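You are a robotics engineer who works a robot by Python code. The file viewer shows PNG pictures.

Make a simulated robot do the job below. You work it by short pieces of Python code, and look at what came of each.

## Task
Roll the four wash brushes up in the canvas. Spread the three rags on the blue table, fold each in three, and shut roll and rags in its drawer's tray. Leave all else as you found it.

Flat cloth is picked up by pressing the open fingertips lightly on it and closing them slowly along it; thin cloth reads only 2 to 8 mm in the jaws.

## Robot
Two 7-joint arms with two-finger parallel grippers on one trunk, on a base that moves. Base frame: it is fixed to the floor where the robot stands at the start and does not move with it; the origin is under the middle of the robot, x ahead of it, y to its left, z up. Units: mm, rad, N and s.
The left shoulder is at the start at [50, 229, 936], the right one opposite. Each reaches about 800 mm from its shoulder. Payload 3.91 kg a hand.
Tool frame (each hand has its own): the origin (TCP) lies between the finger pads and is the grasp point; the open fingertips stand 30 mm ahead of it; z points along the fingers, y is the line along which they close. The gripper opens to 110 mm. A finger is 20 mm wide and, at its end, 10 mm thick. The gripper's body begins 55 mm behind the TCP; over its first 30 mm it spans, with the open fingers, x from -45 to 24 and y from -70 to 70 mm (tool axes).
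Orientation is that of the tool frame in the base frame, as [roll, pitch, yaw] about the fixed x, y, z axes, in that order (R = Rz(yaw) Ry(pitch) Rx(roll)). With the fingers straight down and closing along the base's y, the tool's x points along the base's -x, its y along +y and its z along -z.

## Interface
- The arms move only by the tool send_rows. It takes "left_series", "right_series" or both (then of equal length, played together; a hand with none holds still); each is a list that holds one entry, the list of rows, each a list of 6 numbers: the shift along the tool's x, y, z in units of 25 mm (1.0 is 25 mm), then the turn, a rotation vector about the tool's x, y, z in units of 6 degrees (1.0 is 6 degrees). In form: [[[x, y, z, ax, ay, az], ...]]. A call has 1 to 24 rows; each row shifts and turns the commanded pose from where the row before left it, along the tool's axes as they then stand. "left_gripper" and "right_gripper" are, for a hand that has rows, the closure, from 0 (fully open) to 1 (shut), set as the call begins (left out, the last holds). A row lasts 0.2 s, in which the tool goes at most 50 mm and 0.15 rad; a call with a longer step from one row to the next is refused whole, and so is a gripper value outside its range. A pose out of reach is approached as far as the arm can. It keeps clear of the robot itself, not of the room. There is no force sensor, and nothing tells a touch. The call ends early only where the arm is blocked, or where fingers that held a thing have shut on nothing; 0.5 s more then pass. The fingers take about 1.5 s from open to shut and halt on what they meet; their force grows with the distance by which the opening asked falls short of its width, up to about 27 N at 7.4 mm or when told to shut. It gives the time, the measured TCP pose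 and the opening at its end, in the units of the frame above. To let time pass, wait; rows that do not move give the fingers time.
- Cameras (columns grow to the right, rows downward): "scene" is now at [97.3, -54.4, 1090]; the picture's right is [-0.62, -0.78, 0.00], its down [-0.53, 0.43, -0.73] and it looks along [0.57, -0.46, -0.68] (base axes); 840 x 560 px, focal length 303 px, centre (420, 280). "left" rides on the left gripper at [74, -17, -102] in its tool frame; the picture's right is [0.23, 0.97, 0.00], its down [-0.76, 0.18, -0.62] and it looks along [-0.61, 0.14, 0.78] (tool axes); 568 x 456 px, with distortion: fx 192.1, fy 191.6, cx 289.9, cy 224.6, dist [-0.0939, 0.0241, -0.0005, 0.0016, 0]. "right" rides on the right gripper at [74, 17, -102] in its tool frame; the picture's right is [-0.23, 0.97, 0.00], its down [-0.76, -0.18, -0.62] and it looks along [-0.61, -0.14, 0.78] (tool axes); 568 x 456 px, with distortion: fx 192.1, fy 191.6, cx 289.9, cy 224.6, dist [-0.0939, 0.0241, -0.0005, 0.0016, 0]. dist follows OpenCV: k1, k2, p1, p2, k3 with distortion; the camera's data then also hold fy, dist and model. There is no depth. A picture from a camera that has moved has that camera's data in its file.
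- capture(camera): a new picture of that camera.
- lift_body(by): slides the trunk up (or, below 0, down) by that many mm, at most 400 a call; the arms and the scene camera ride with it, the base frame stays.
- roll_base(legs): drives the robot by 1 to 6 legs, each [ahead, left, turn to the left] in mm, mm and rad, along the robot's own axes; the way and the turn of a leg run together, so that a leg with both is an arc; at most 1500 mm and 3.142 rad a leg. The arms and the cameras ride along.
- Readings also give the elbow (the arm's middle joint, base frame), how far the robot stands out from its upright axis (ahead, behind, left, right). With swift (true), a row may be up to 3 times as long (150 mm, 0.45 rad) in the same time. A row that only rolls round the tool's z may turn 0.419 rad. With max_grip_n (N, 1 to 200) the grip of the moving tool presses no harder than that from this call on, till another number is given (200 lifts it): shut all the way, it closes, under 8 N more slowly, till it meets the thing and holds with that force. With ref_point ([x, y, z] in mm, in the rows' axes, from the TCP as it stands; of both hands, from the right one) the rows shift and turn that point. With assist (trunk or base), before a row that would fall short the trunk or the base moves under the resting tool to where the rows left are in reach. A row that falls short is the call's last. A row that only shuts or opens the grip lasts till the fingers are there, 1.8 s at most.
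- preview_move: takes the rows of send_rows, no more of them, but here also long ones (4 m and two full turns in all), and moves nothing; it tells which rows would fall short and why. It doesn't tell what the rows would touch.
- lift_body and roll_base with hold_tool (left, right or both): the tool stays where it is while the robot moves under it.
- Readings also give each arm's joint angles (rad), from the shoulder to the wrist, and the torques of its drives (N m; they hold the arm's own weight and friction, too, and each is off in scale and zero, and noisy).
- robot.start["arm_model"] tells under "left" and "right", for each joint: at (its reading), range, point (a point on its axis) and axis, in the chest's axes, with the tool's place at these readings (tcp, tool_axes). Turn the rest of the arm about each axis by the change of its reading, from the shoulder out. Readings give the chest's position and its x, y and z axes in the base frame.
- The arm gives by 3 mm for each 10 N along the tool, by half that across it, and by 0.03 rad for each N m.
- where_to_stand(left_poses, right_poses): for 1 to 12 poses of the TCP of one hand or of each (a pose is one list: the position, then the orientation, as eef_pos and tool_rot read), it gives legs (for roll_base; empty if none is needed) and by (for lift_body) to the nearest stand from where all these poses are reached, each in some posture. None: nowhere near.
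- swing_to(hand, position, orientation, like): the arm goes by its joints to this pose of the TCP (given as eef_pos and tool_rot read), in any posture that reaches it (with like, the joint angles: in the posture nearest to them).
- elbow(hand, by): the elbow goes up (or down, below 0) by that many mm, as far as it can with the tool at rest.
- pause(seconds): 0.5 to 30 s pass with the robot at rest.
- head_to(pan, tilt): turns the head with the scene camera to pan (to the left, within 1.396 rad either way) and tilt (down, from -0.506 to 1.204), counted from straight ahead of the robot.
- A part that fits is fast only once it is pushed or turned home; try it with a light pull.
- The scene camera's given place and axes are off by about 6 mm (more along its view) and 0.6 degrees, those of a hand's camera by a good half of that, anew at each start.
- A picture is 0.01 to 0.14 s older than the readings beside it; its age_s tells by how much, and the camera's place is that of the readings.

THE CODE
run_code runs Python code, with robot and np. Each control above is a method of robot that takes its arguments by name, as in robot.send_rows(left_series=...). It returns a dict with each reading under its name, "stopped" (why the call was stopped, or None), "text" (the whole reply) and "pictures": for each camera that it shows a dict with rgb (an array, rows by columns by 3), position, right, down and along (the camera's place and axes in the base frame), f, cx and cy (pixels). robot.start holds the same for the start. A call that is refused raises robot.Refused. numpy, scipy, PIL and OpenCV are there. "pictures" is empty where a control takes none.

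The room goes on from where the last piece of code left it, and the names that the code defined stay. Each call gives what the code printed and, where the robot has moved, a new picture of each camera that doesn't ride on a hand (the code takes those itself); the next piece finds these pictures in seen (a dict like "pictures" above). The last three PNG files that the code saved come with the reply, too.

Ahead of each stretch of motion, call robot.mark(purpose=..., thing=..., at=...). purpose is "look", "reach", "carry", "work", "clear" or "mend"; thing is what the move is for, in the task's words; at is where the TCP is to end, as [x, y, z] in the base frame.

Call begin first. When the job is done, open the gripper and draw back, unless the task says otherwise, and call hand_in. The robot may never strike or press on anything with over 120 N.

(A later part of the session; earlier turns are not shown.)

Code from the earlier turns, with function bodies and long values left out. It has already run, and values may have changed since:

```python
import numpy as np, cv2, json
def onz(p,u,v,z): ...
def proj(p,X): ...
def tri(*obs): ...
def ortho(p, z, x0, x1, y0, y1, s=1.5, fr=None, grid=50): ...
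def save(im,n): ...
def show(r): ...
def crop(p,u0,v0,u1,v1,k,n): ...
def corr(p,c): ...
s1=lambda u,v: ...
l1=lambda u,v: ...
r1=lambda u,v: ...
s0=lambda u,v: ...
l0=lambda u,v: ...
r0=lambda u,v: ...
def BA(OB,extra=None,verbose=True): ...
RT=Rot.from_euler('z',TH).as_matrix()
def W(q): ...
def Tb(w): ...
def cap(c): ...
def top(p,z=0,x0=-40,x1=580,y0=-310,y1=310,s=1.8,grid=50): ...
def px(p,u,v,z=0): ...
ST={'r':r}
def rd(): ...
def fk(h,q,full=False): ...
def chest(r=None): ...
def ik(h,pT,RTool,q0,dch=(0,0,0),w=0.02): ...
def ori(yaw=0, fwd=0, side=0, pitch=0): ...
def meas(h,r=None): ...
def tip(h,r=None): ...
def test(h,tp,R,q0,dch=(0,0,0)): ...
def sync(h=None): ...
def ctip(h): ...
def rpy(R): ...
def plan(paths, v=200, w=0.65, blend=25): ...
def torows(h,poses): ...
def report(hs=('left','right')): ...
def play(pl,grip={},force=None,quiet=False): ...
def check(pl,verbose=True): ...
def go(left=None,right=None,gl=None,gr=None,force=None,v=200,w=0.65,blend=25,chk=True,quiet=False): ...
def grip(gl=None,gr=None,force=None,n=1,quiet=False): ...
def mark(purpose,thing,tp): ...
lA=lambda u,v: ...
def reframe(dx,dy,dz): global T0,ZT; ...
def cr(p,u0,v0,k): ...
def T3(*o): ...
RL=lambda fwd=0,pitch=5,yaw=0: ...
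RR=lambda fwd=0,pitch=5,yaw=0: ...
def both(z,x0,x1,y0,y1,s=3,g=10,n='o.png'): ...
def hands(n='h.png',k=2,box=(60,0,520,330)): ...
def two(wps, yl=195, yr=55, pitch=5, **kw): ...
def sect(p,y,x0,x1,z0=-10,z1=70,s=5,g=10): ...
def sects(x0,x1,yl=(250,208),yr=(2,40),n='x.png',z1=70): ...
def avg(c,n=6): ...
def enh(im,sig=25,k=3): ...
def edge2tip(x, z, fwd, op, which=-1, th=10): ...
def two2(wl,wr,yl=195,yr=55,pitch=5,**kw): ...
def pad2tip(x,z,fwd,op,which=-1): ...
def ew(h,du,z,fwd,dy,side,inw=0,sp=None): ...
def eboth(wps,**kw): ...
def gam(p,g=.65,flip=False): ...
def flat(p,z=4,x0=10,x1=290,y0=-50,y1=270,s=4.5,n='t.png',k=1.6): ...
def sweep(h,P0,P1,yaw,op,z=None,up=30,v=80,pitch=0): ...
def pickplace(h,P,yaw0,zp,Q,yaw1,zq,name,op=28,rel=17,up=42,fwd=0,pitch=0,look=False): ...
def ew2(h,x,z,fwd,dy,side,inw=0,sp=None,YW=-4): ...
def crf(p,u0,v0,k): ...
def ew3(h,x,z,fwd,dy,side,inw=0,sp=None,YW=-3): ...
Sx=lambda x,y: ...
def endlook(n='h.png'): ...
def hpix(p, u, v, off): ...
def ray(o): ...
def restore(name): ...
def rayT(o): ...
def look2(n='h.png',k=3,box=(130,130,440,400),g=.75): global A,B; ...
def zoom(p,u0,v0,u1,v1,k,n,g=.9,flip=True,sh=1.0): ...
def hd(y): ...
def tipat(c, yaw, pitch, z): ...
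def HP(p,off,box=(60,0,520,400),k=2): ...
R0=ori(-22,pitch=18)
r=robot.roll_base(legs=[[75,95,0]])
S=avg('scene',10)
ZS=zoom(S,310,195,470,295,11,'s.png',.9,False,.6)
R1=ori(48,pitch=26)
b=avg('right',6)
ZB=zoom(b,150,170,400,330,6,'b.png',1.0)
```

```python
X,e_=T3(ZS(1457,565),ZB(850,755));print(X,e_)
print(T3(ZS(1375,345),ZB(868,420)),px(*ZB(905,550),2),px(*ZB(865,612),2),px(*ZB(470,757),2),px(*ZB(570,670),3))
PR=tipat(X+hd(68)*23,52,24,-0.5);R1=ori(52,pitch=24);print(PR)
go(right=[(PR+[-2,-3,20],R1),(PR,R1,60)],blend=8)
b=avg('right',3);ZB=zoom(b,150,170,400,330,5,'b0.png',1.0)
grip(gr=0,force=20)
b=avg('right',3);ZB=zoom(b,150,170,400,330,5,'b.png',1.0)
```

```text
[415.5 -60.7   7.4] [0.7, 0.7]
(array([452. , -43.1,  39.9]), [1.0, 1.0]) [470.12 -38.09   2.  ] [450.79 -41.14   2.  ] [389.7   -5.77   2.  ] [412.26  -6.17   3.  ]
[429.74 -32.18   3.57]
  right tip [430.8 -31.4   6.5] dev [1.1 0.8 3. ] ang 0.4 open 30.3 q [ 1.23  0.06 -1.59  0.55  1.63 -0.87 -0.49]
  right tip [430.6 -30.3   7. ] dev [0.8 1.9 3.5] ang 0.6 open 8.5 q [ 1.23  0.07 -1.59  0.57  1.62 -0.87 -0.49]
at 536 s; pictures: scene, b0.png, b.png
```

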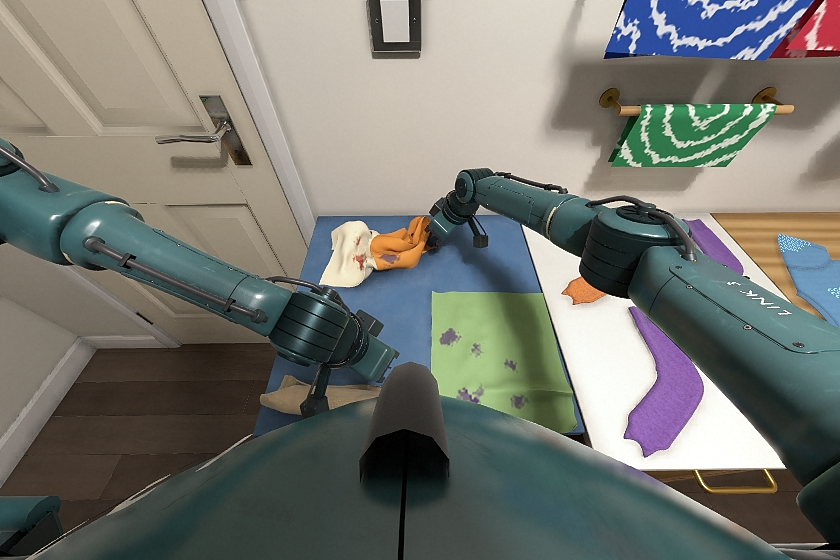

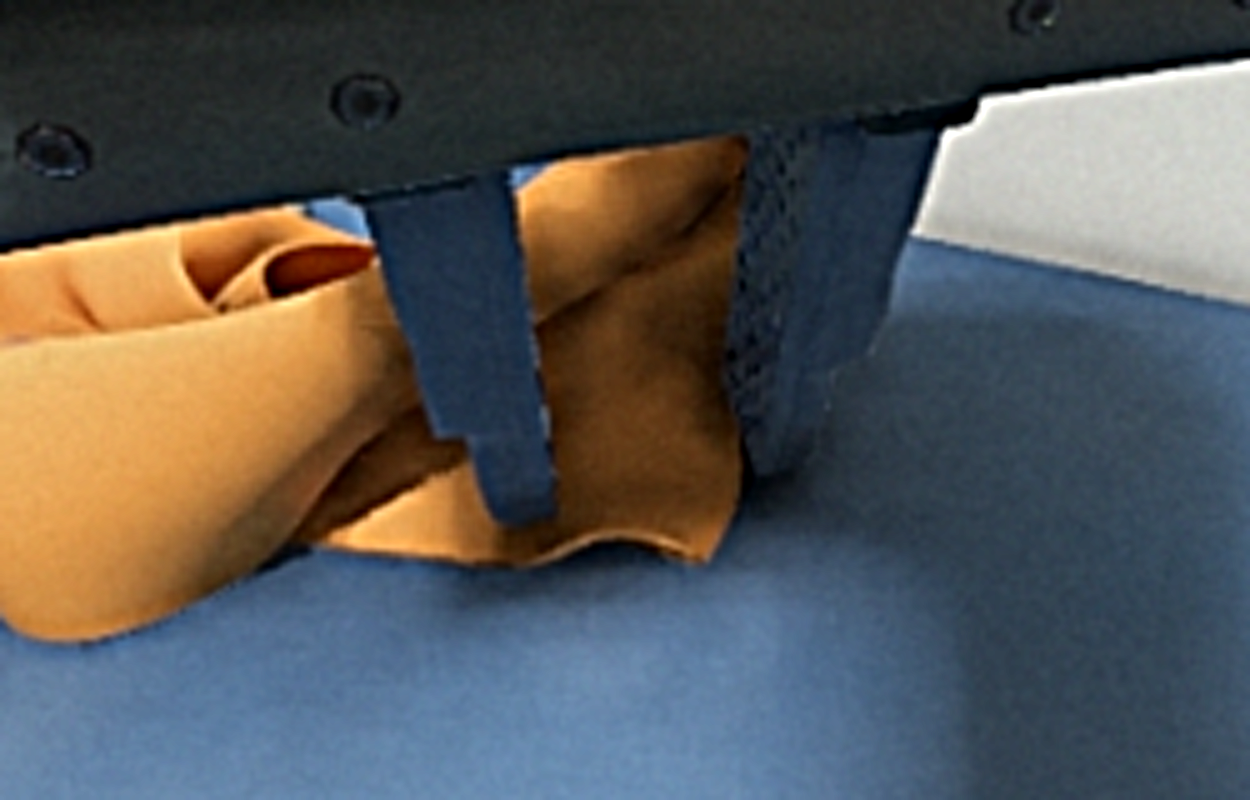

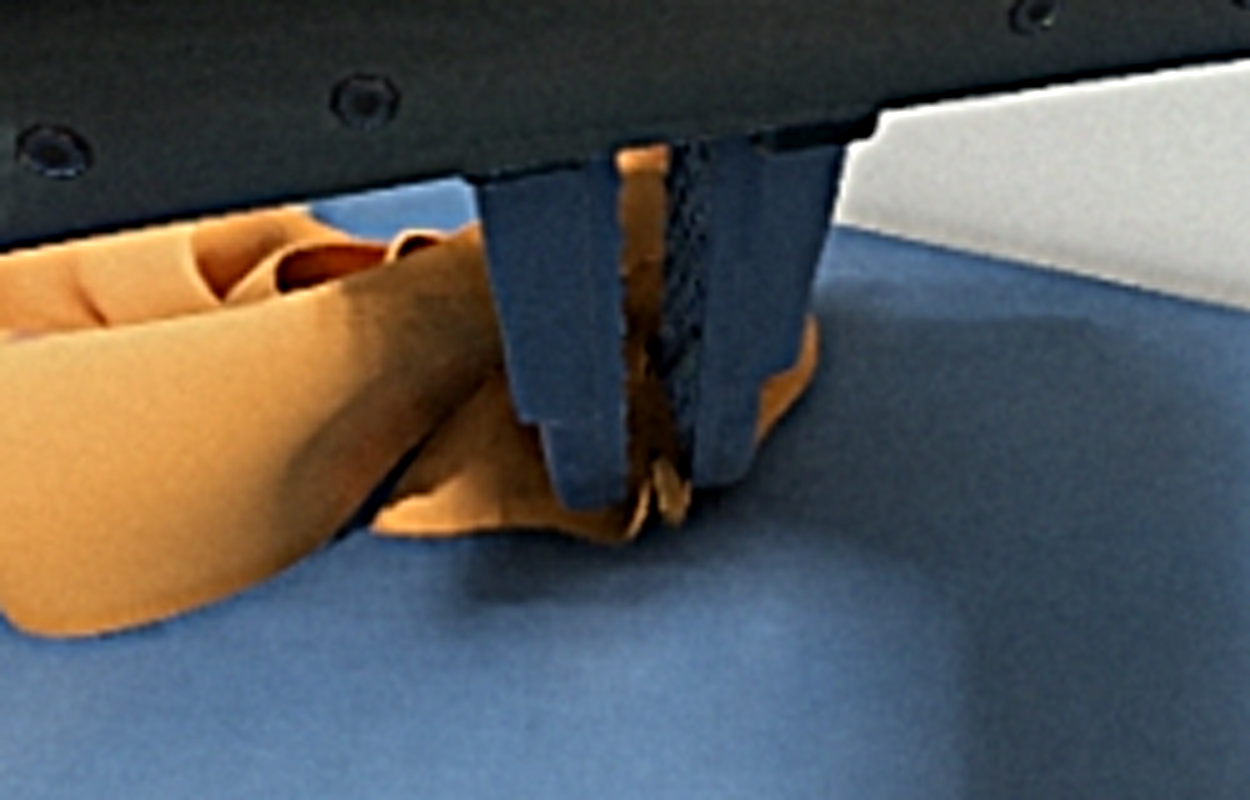

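```python
mark('work','orange rag',[390,-170,210])
go(right=[([420,-70,50],R1),([390,-170,210],ori(45,pitch=28))],v=130,blend=25)
S=avg('scene',4);ZS=zoom(S,310,140,540,310,7,'s.png',.9,False,.4)
b=avg('right',3);ZB=zoom(b,100,170,420,400,4,'b.png',1.0,True,.4)
```

```text
right tip [ 390.2 -169.6  209.9] dev [ 0.2  0.4 -0.1] ang 0.3 open 3.7 q [ 1.57  0.72 -1.58  1.41  1.63 -1.07 -0.13]
at 540 s; pictures: scene, s.png, b.png
```

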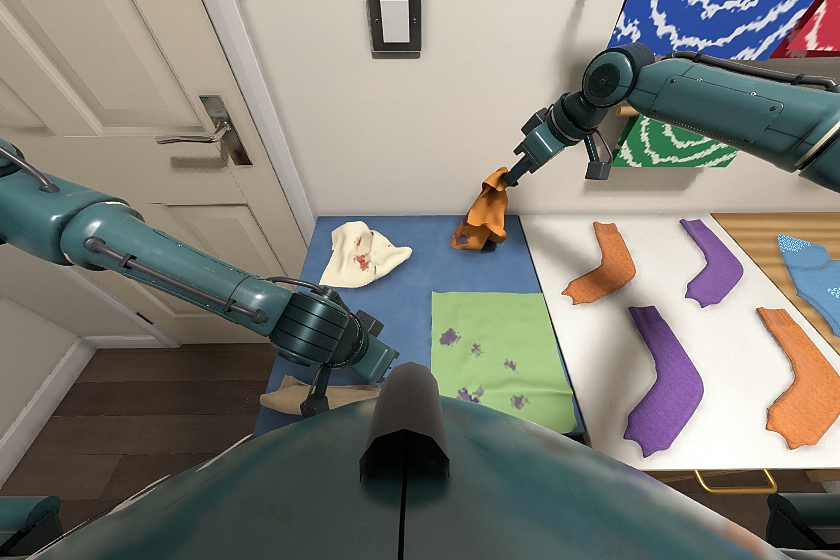

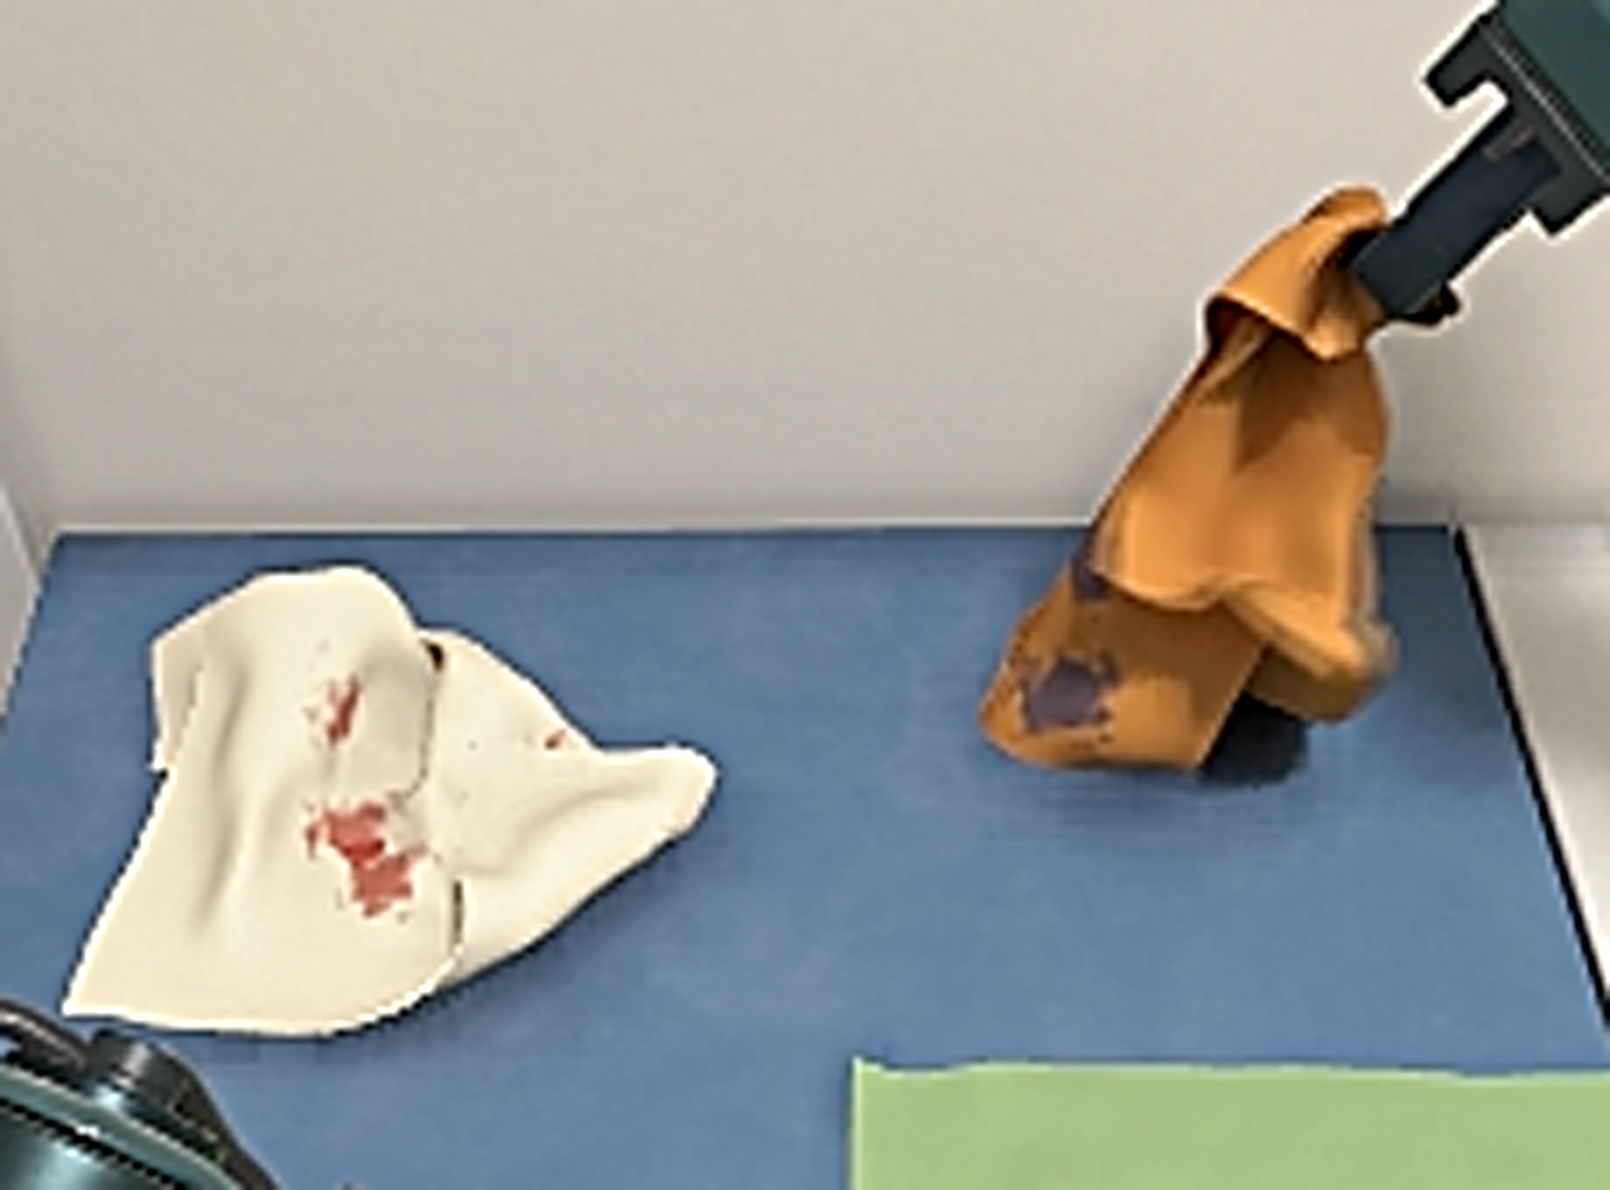

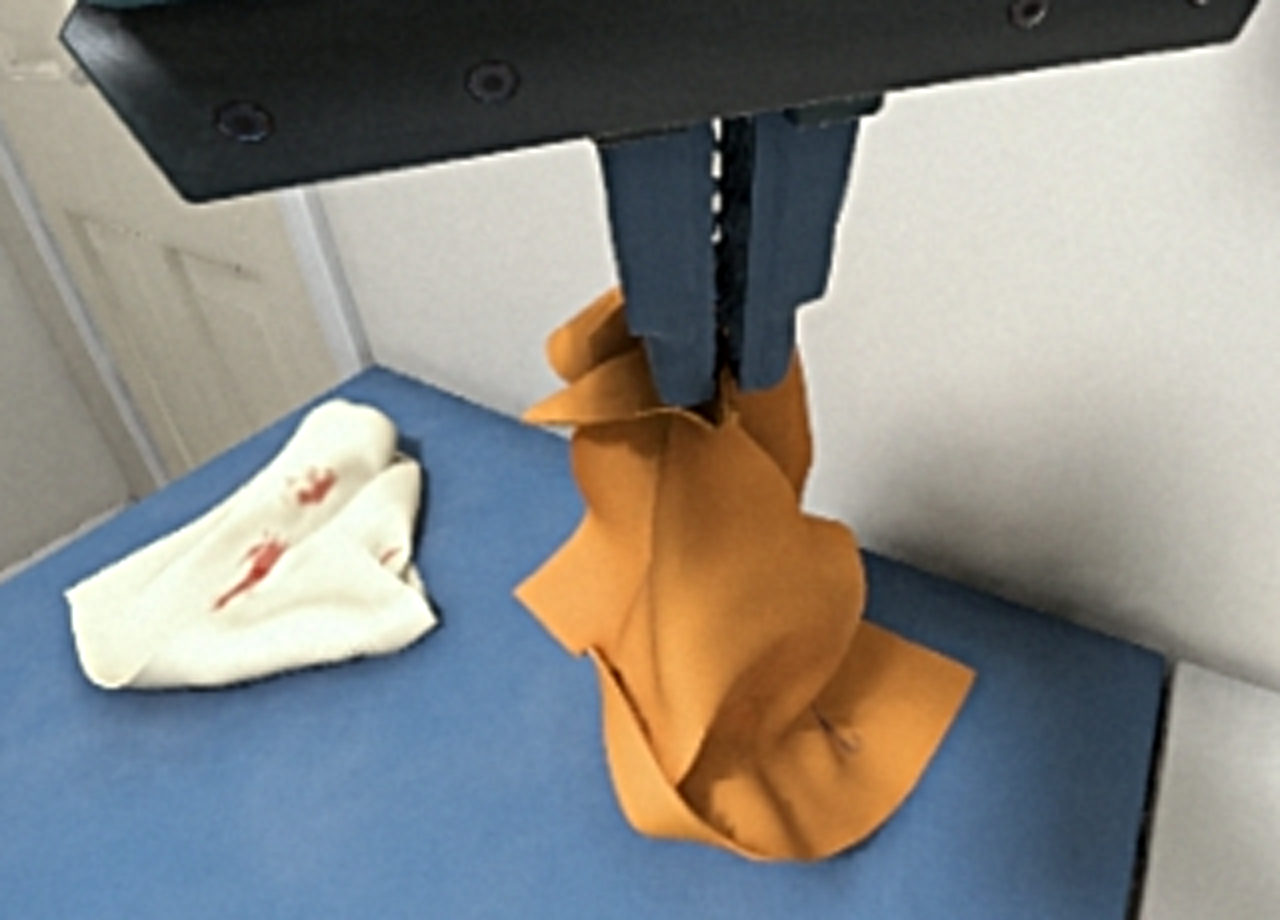

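```python
mark('reach','orange rag',[290,-20,130])
go(left=[([290,-10,130],ori(-45,pitch=50))],gl=36)
S=avg('scene',6);ZS=zoom(S,430,150,540,270,11,'s.png',.8,False,.5)
b=avg('right',4);ZB=zoom(b,190,220,380,400,6,'b.png',1.0,True,.5)
a=avg('left',4);ZA=zoom(a,200,150,440,340,6,'a.png',.8,True,.5)
```

```text
left tip [290.5  -8.8 129.7] dev [ 0.5  1.2 -0.3] ang 0.3 open 36.3 q [ 1.57  0.54 -2.02  1.9   0.49 -0.58  1.26]
at 542 s; pictures: scene, s.png, b.png, a.png
```

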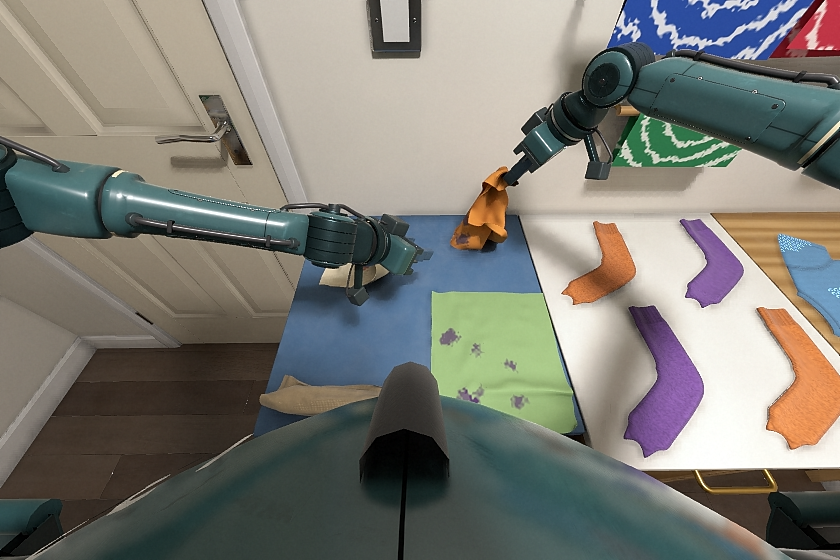

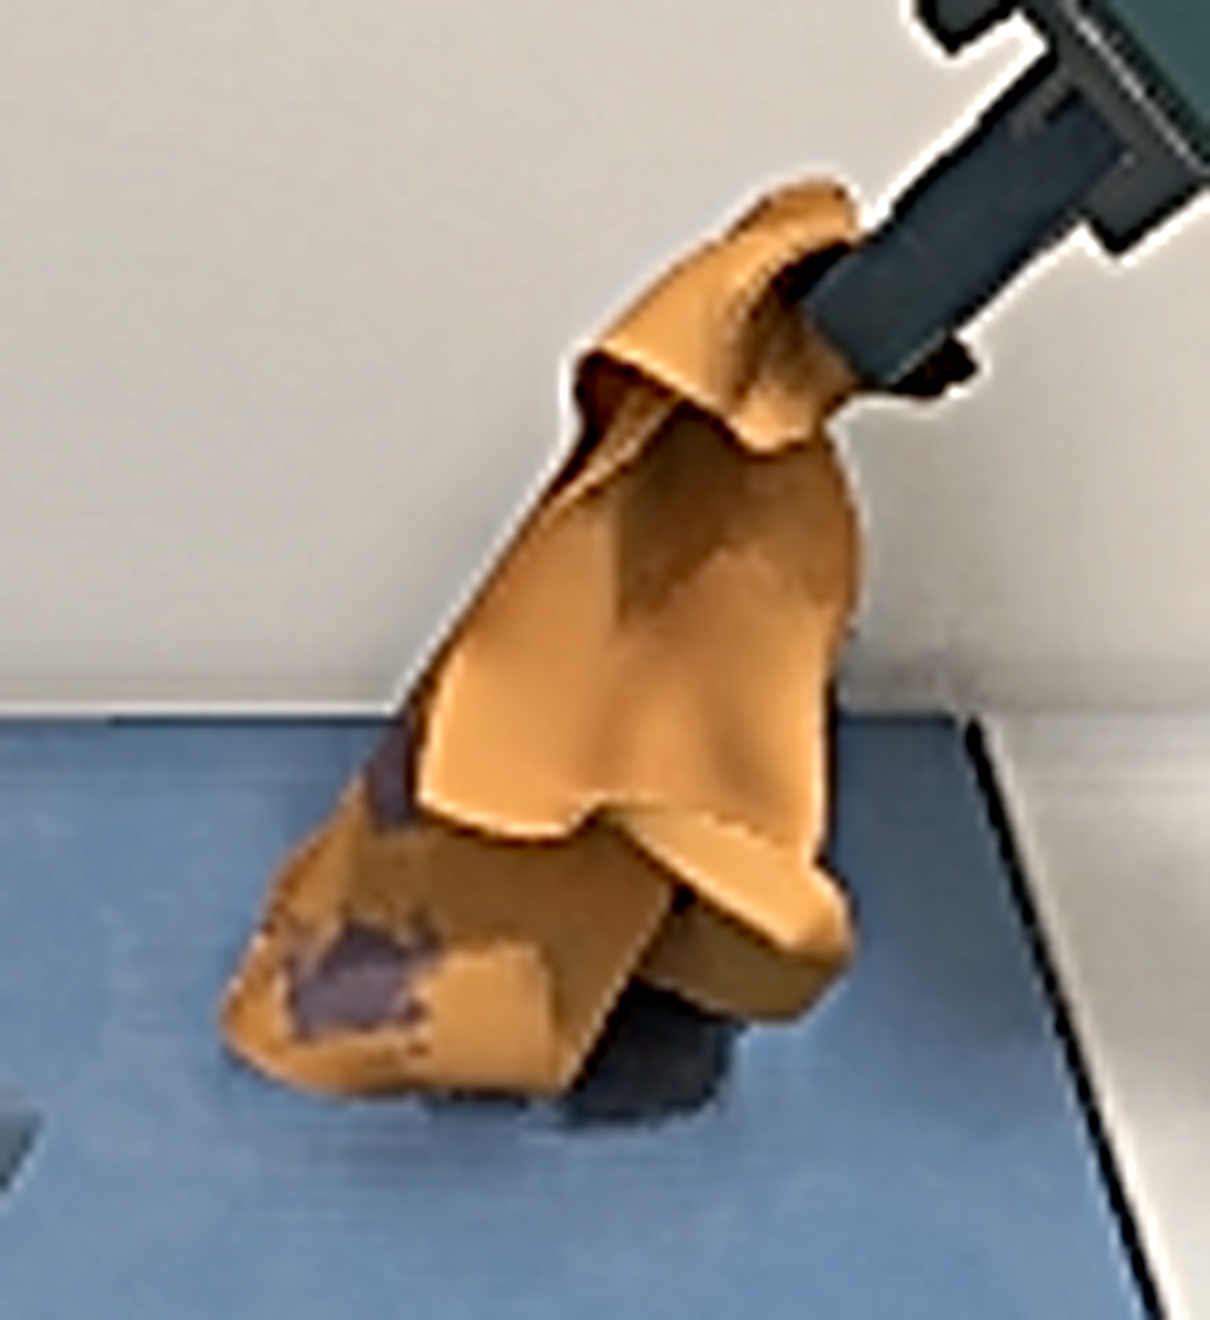

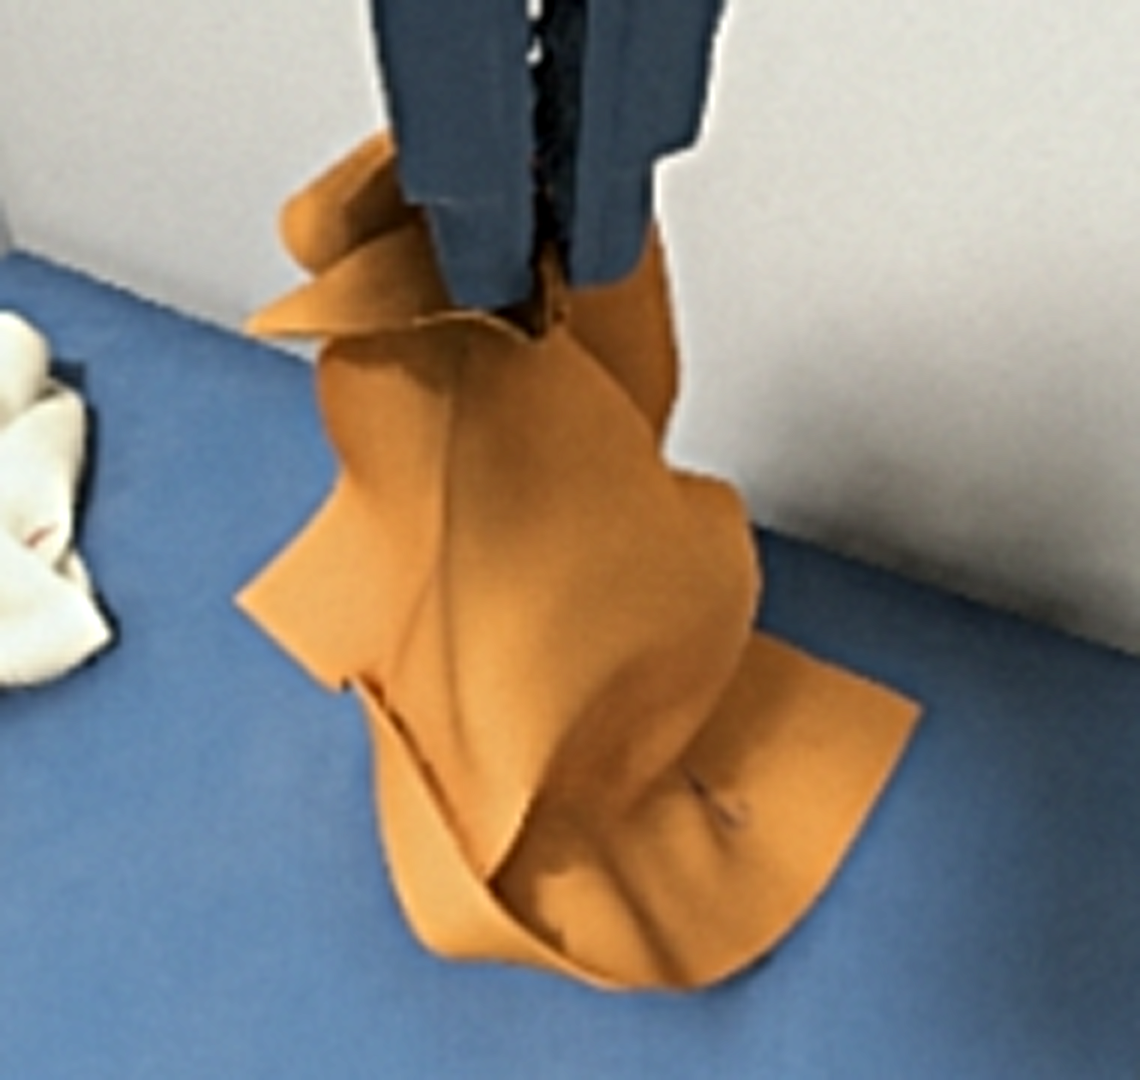

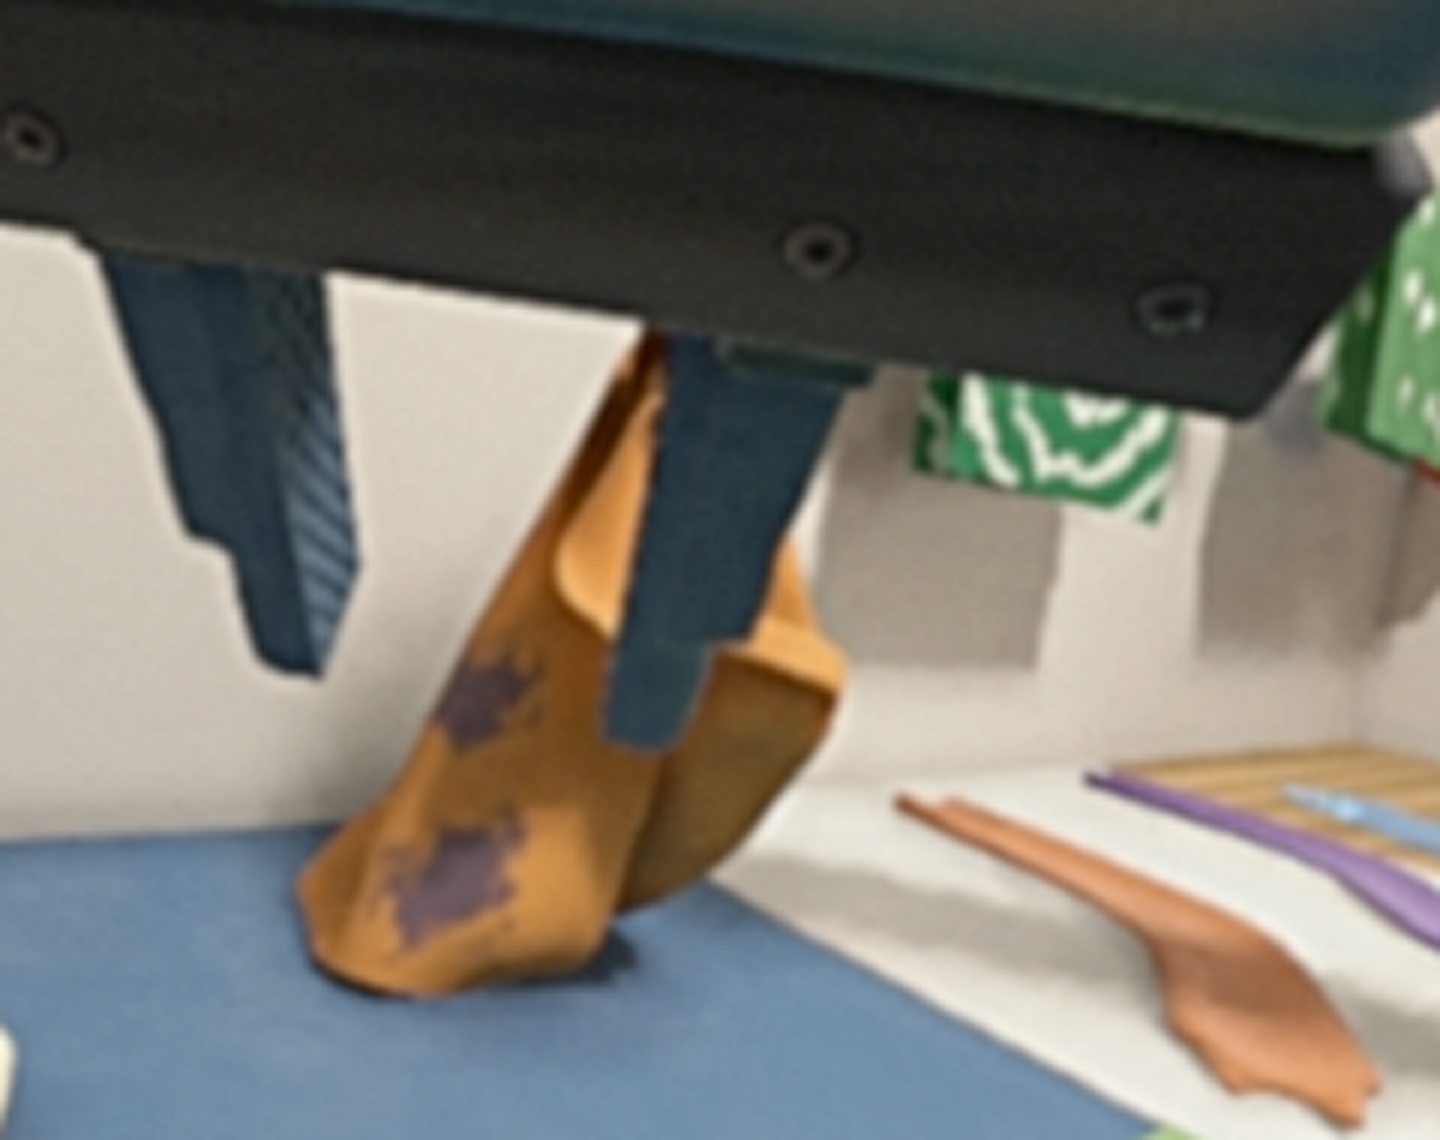

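```python
print('K1',T3(ZS(420,800),ZB(237,600),ZA(556,570)),T3(ZS(420,800),ZB(237,600)))
print('hem kink',T3(ZS(560,840),ZB(338,690)),T3(ZS(605,808),ZB(355,683)))
print('loop right',T3(ZS(800,950),ZB(430,950),ZA(838,695)))
print('top lip',T3(ZS(760,445),ZB(248,325)))
print('top loop',T3(ZS(595,350),ZB(285,215)))
def epi(o,p2,zf,zs):
    # where the ray of o falls in the zoomed picture zf of p2
    p,u,v=o;out=[]
    u0=np.array(zf(0,0)[1:]);du=np.array(zf(100,100)[1:])-u0
    for z in zs:
        X=px(p,u,v,z);uv=proj(p2,W(X[None]))[0];out.append((X.round(0),((uv-u0)/du*100).round(0)))
    return out
for x in epi(ZB(922,708),S,ZS,[2,30,60,90]): print('K2',x)
for x in epi(ZB(922,708),a,ZA,[2,30,60,90]): print('K2',x)
for x in epi(ZB(345,480),S,ZS,[120,140,160,180]): print('K1 edge',x)
for x in epi(ZB(490,880),S,ZS,[60,90,120,140]): print('edge end',x)
```

```text
K1 (array([ 373.6, -102.7,  123.3]), [4.6, 3.5, 7.8]) (array([ 372.6, -104.3,  119.4]), [0.7, 0.7])
hem kink (array([ 369.6, -130.8,  113. ]), [1.7, 1.7]) (array([ 368.3, -137.8,  121.5]), [1.3, 1.3])
loop right (array([ 343.2, -171.3,  108.6]), [2.0, 3.6, 1.9])
top lip (array([ 358.4, -147.9,  207.6]), [0.7, 0.7])
top loop (array([ 387.6, -125.7,  203.7]), [1.3, 1.3])
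K2 (array([ 496., -202.,    2.]), array([712., 823.]))
K2 (array([ 476., -207.,   30.]), array([769., 790.]))
K2 (array([ 454., -211.,   60.]), array([837., 752.]))
K2 (array([ 432., -216.,   90.]), array([911., 709.]))
K2 (array([ 496., -202.,    2.]), array([501., 848.]))
K2 (array([ 476., -207.,   30.]), array([556., 796.]))
K2 (array([ 454., -211.,   60.]), array([619., 737.]))
K2 (array([ 432., -216.,   90.]), array([688., 672.]))
K1 edge (array([ 407., -102.,  120.]), array([387., 676.]))
K1 edge (array([ 393., -119.,  140.]), array([498., 639.]))
K1 edge (array([ 378., -136.,  160.]), array([618., 600.]))
K1 edge (array([ 364., -153.,  180.]), array([749., 557.]))
edge end (array([ 379., -150.,   60.]), array([603., 999.]))
edge end (array([ 367., -162.,   90.]), array([703., 931.]))
edge end (array([ 354., -175.,  120.]), array([813., 857.]))
edge end (array([ 346., -183.,  140.]), array([893., 803.]))
at 542 s; pictures: none, as the robot has not moved
```

```python
mark('reach','orange rag',[350,-105,175])
go(left=[([345,-40,178],ori(-82,pitch=78))],right=[([368,-172,262],ori(45,pitch=28))],v=90)
robot.pause(seconds=0.5)
S=avg('scene',4);ZS=zoom(S,420,125,550,265,9,'s.png',.8,False,.5)
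b=avg('right',4);ZB=zoom(b,170,220,380,410,6,'b.png',1.0,True,.5)
a=avg('left',4);ZA=zoom(a,200,150,400,380,5,'a.png',.8,True,.5)
```

```text
left tip [345.6 -39.4 177.5] dev [ 0.6  0.6 -0.5] ang 0.1 open 36.3 q [ 1.43  0.45 -1.96  1.21  0.32  0.66  1.06]
  right tip [ 368.3 -172.7  261.5] dev [ 0.3 -0.7 -0.5] ang 0.3 open 3.7 q [ 1.67  0.78 -1.56  1.51  1.66 -1.16 -0.05]
at 546 s; pictures: scene, s.png, b.png, a.png
```

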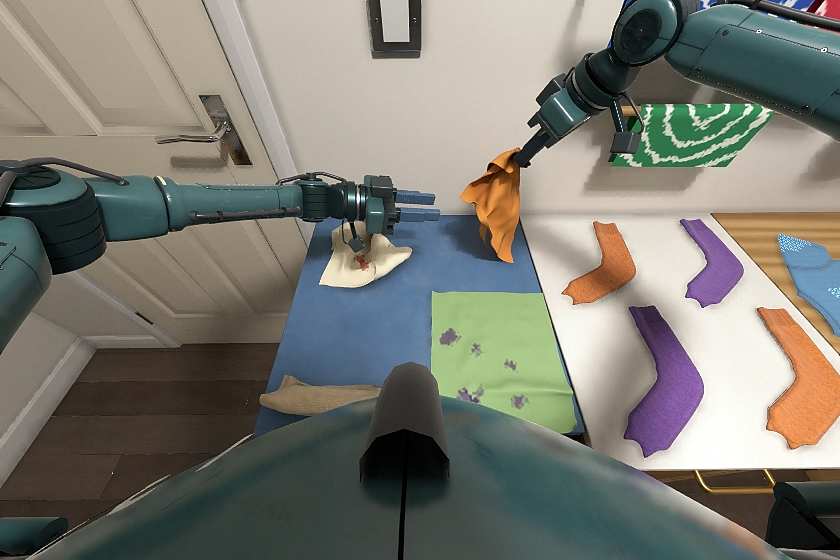

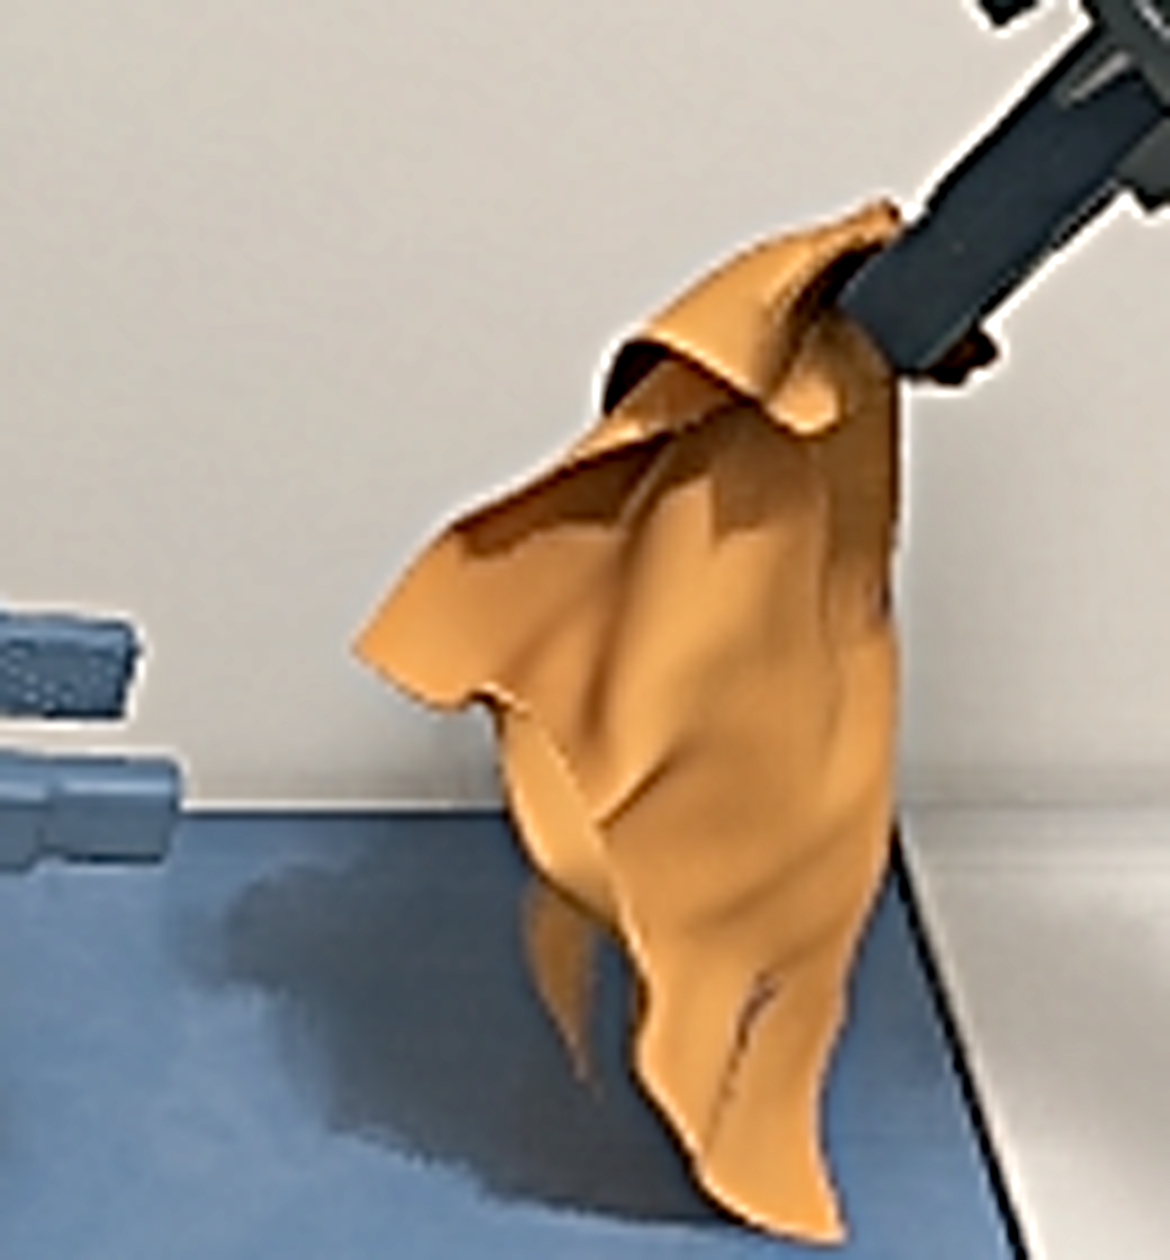

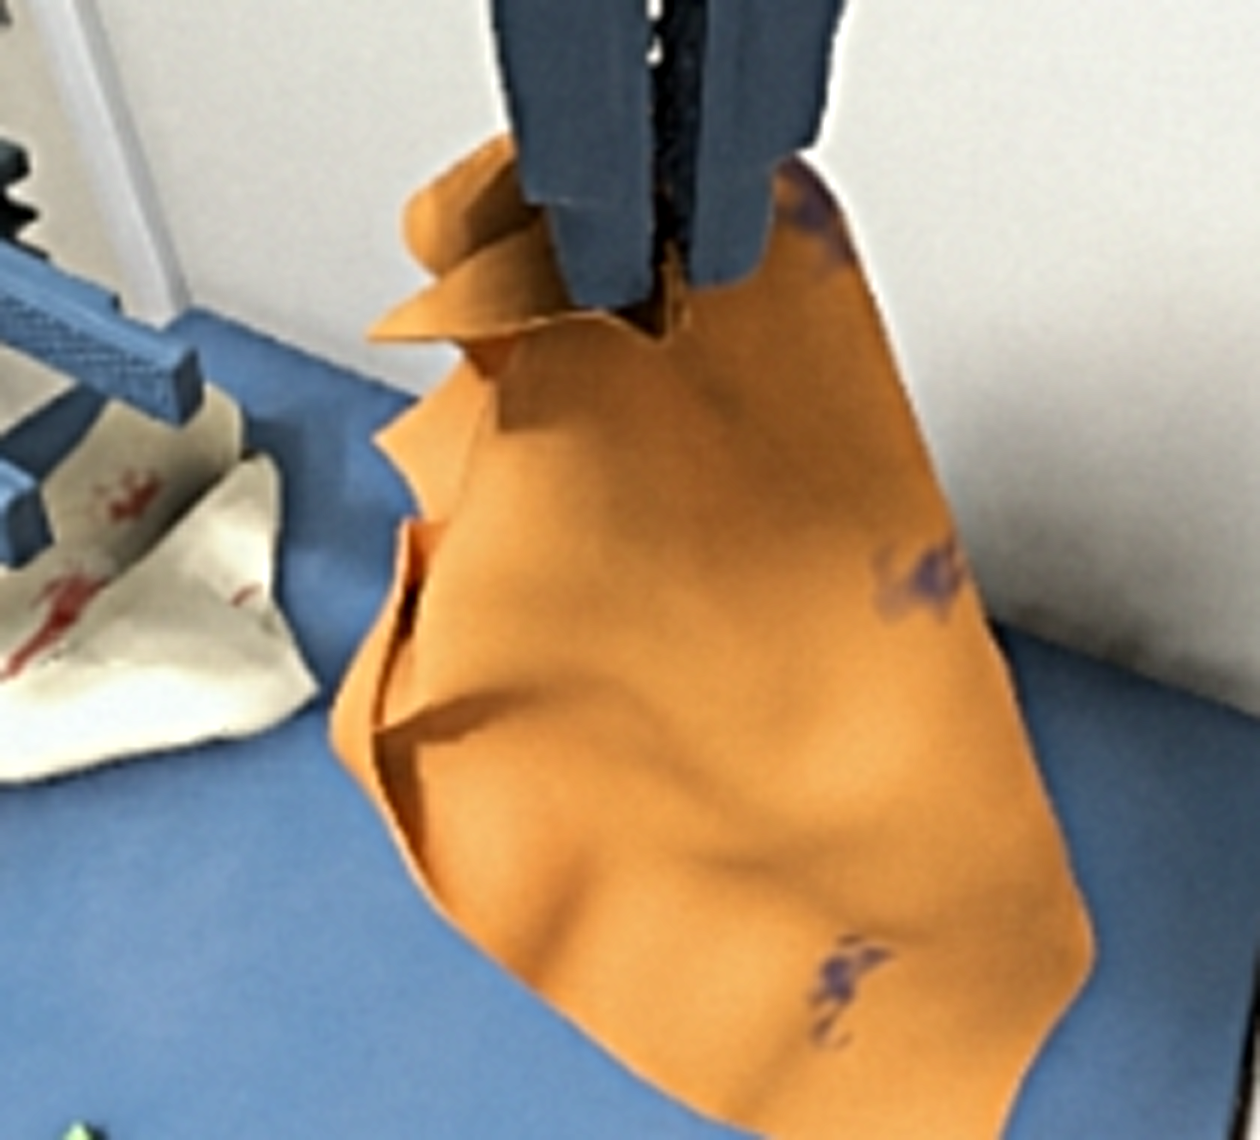

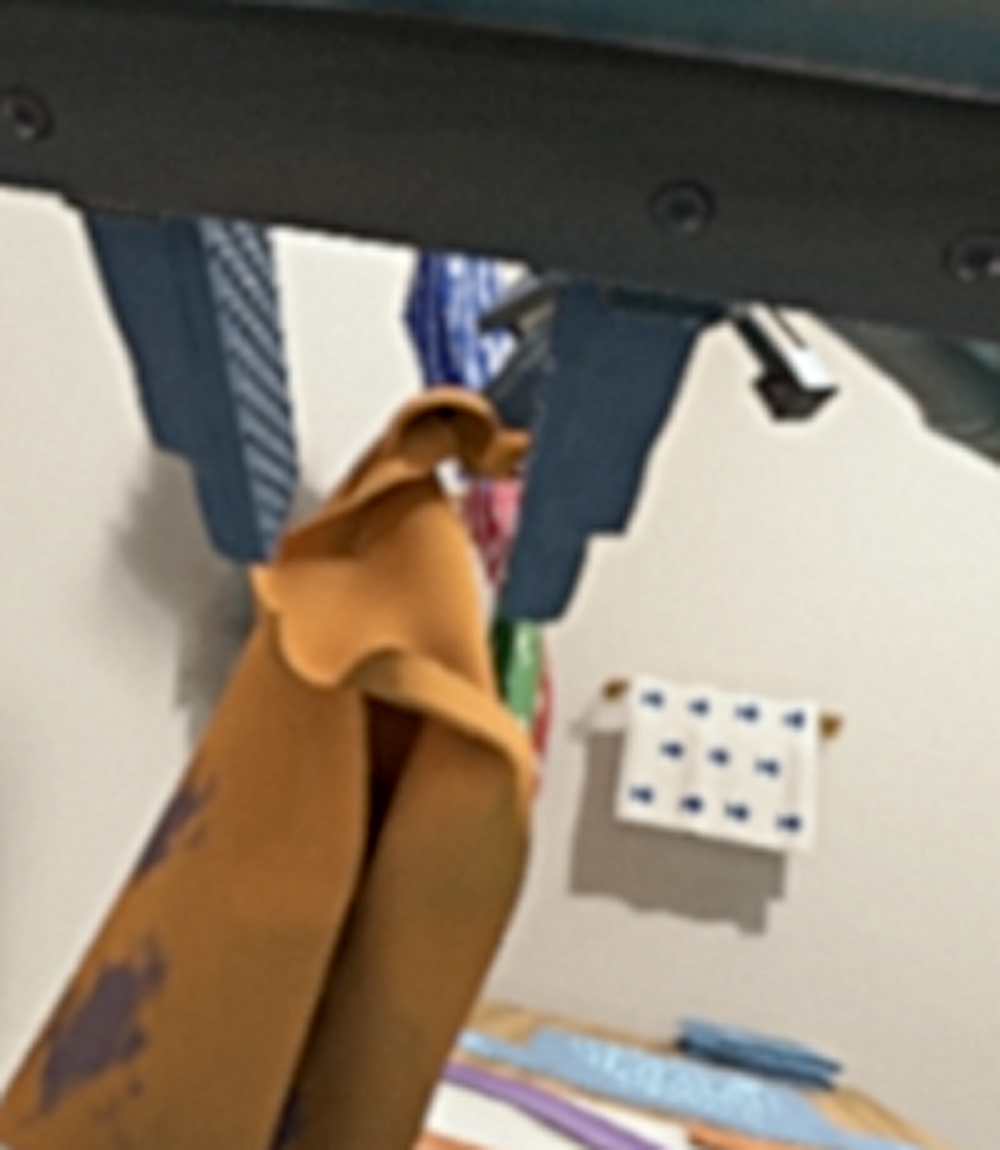

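```python
K1,e_=T3(ZS(355,650),ZB(375,440),ZA(255,570));print('K1',K1,e_)
print('hem',T3(ZS(440,708),ZA(325,688)))
print('hem2',T3(ZS(485,692),ZA(385,655),ZB(405,522)))
print('upper',T3(ZS(450,528),ZA(283,545)))
print('upper2',T3(ZS(590,445),ZA(400,468)))
print('loop',T3(ZS(645,342),ZA(440,392),ZB(408,205)))
```

```text
K1 [383.3 -80.9 176.1] [1.9, 1.5, 3.3]
hem (array([ 372.6, -101.4,  163.1]), [3.1, 3.1])
hem2 (array([ 364. , -107.9,  175.5]), [1.7, 5.1, 3.5])
upper (array([ 392. , -102.2,  194.7]), [3.4, 3.4])
upper2 (array([ 373.4, -123.5,  227. ]), [2.6, 2.6])
loop (array([ 367.5, -127.8,  253.7]), [1.5, 2.3, 1.1])
at 546 s; pictures: none, as the robot has not moved
```

```python
R0=ori(-86,pitch=84)
mark('reach','orange rag',[381,-106,179])
go(left=[([378,-66,179],R0),([381,-106,179],R0,70)],gl=42,blend=12,v=120)
a=avg('left',2);ZA=zoom(a,200,150,400,380,4,'a0.png',.8,True,.5)
grip(gl=0,force=20)
S=avg('scene',4);ZS=zoom(S,420,125,550,265,8,'s.png',.8,False,.5)
a=avg('left',2);ZA=zoom(a,200,150,400,380,4,'a.png',.8,True,.5)
```

```text
left tip [ 381.4 -105.7  178.2] dev [ 0.4  0.3 -0.8] ang 0.2 open 42.2 q [ 1.32  0.12 -1.91  0.68  0.32  0.93  1.11]
  left tip [ 381.5 -105.2  178.3] dev [ 0.5  0.8 -0.7] ang 0.2 open 1.9 q [ 1.32  0.12 -1.91  0.69  0.32  0.93  1.11]
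at 549 s; pictures: scene, a0.png, s.png, a.png
```

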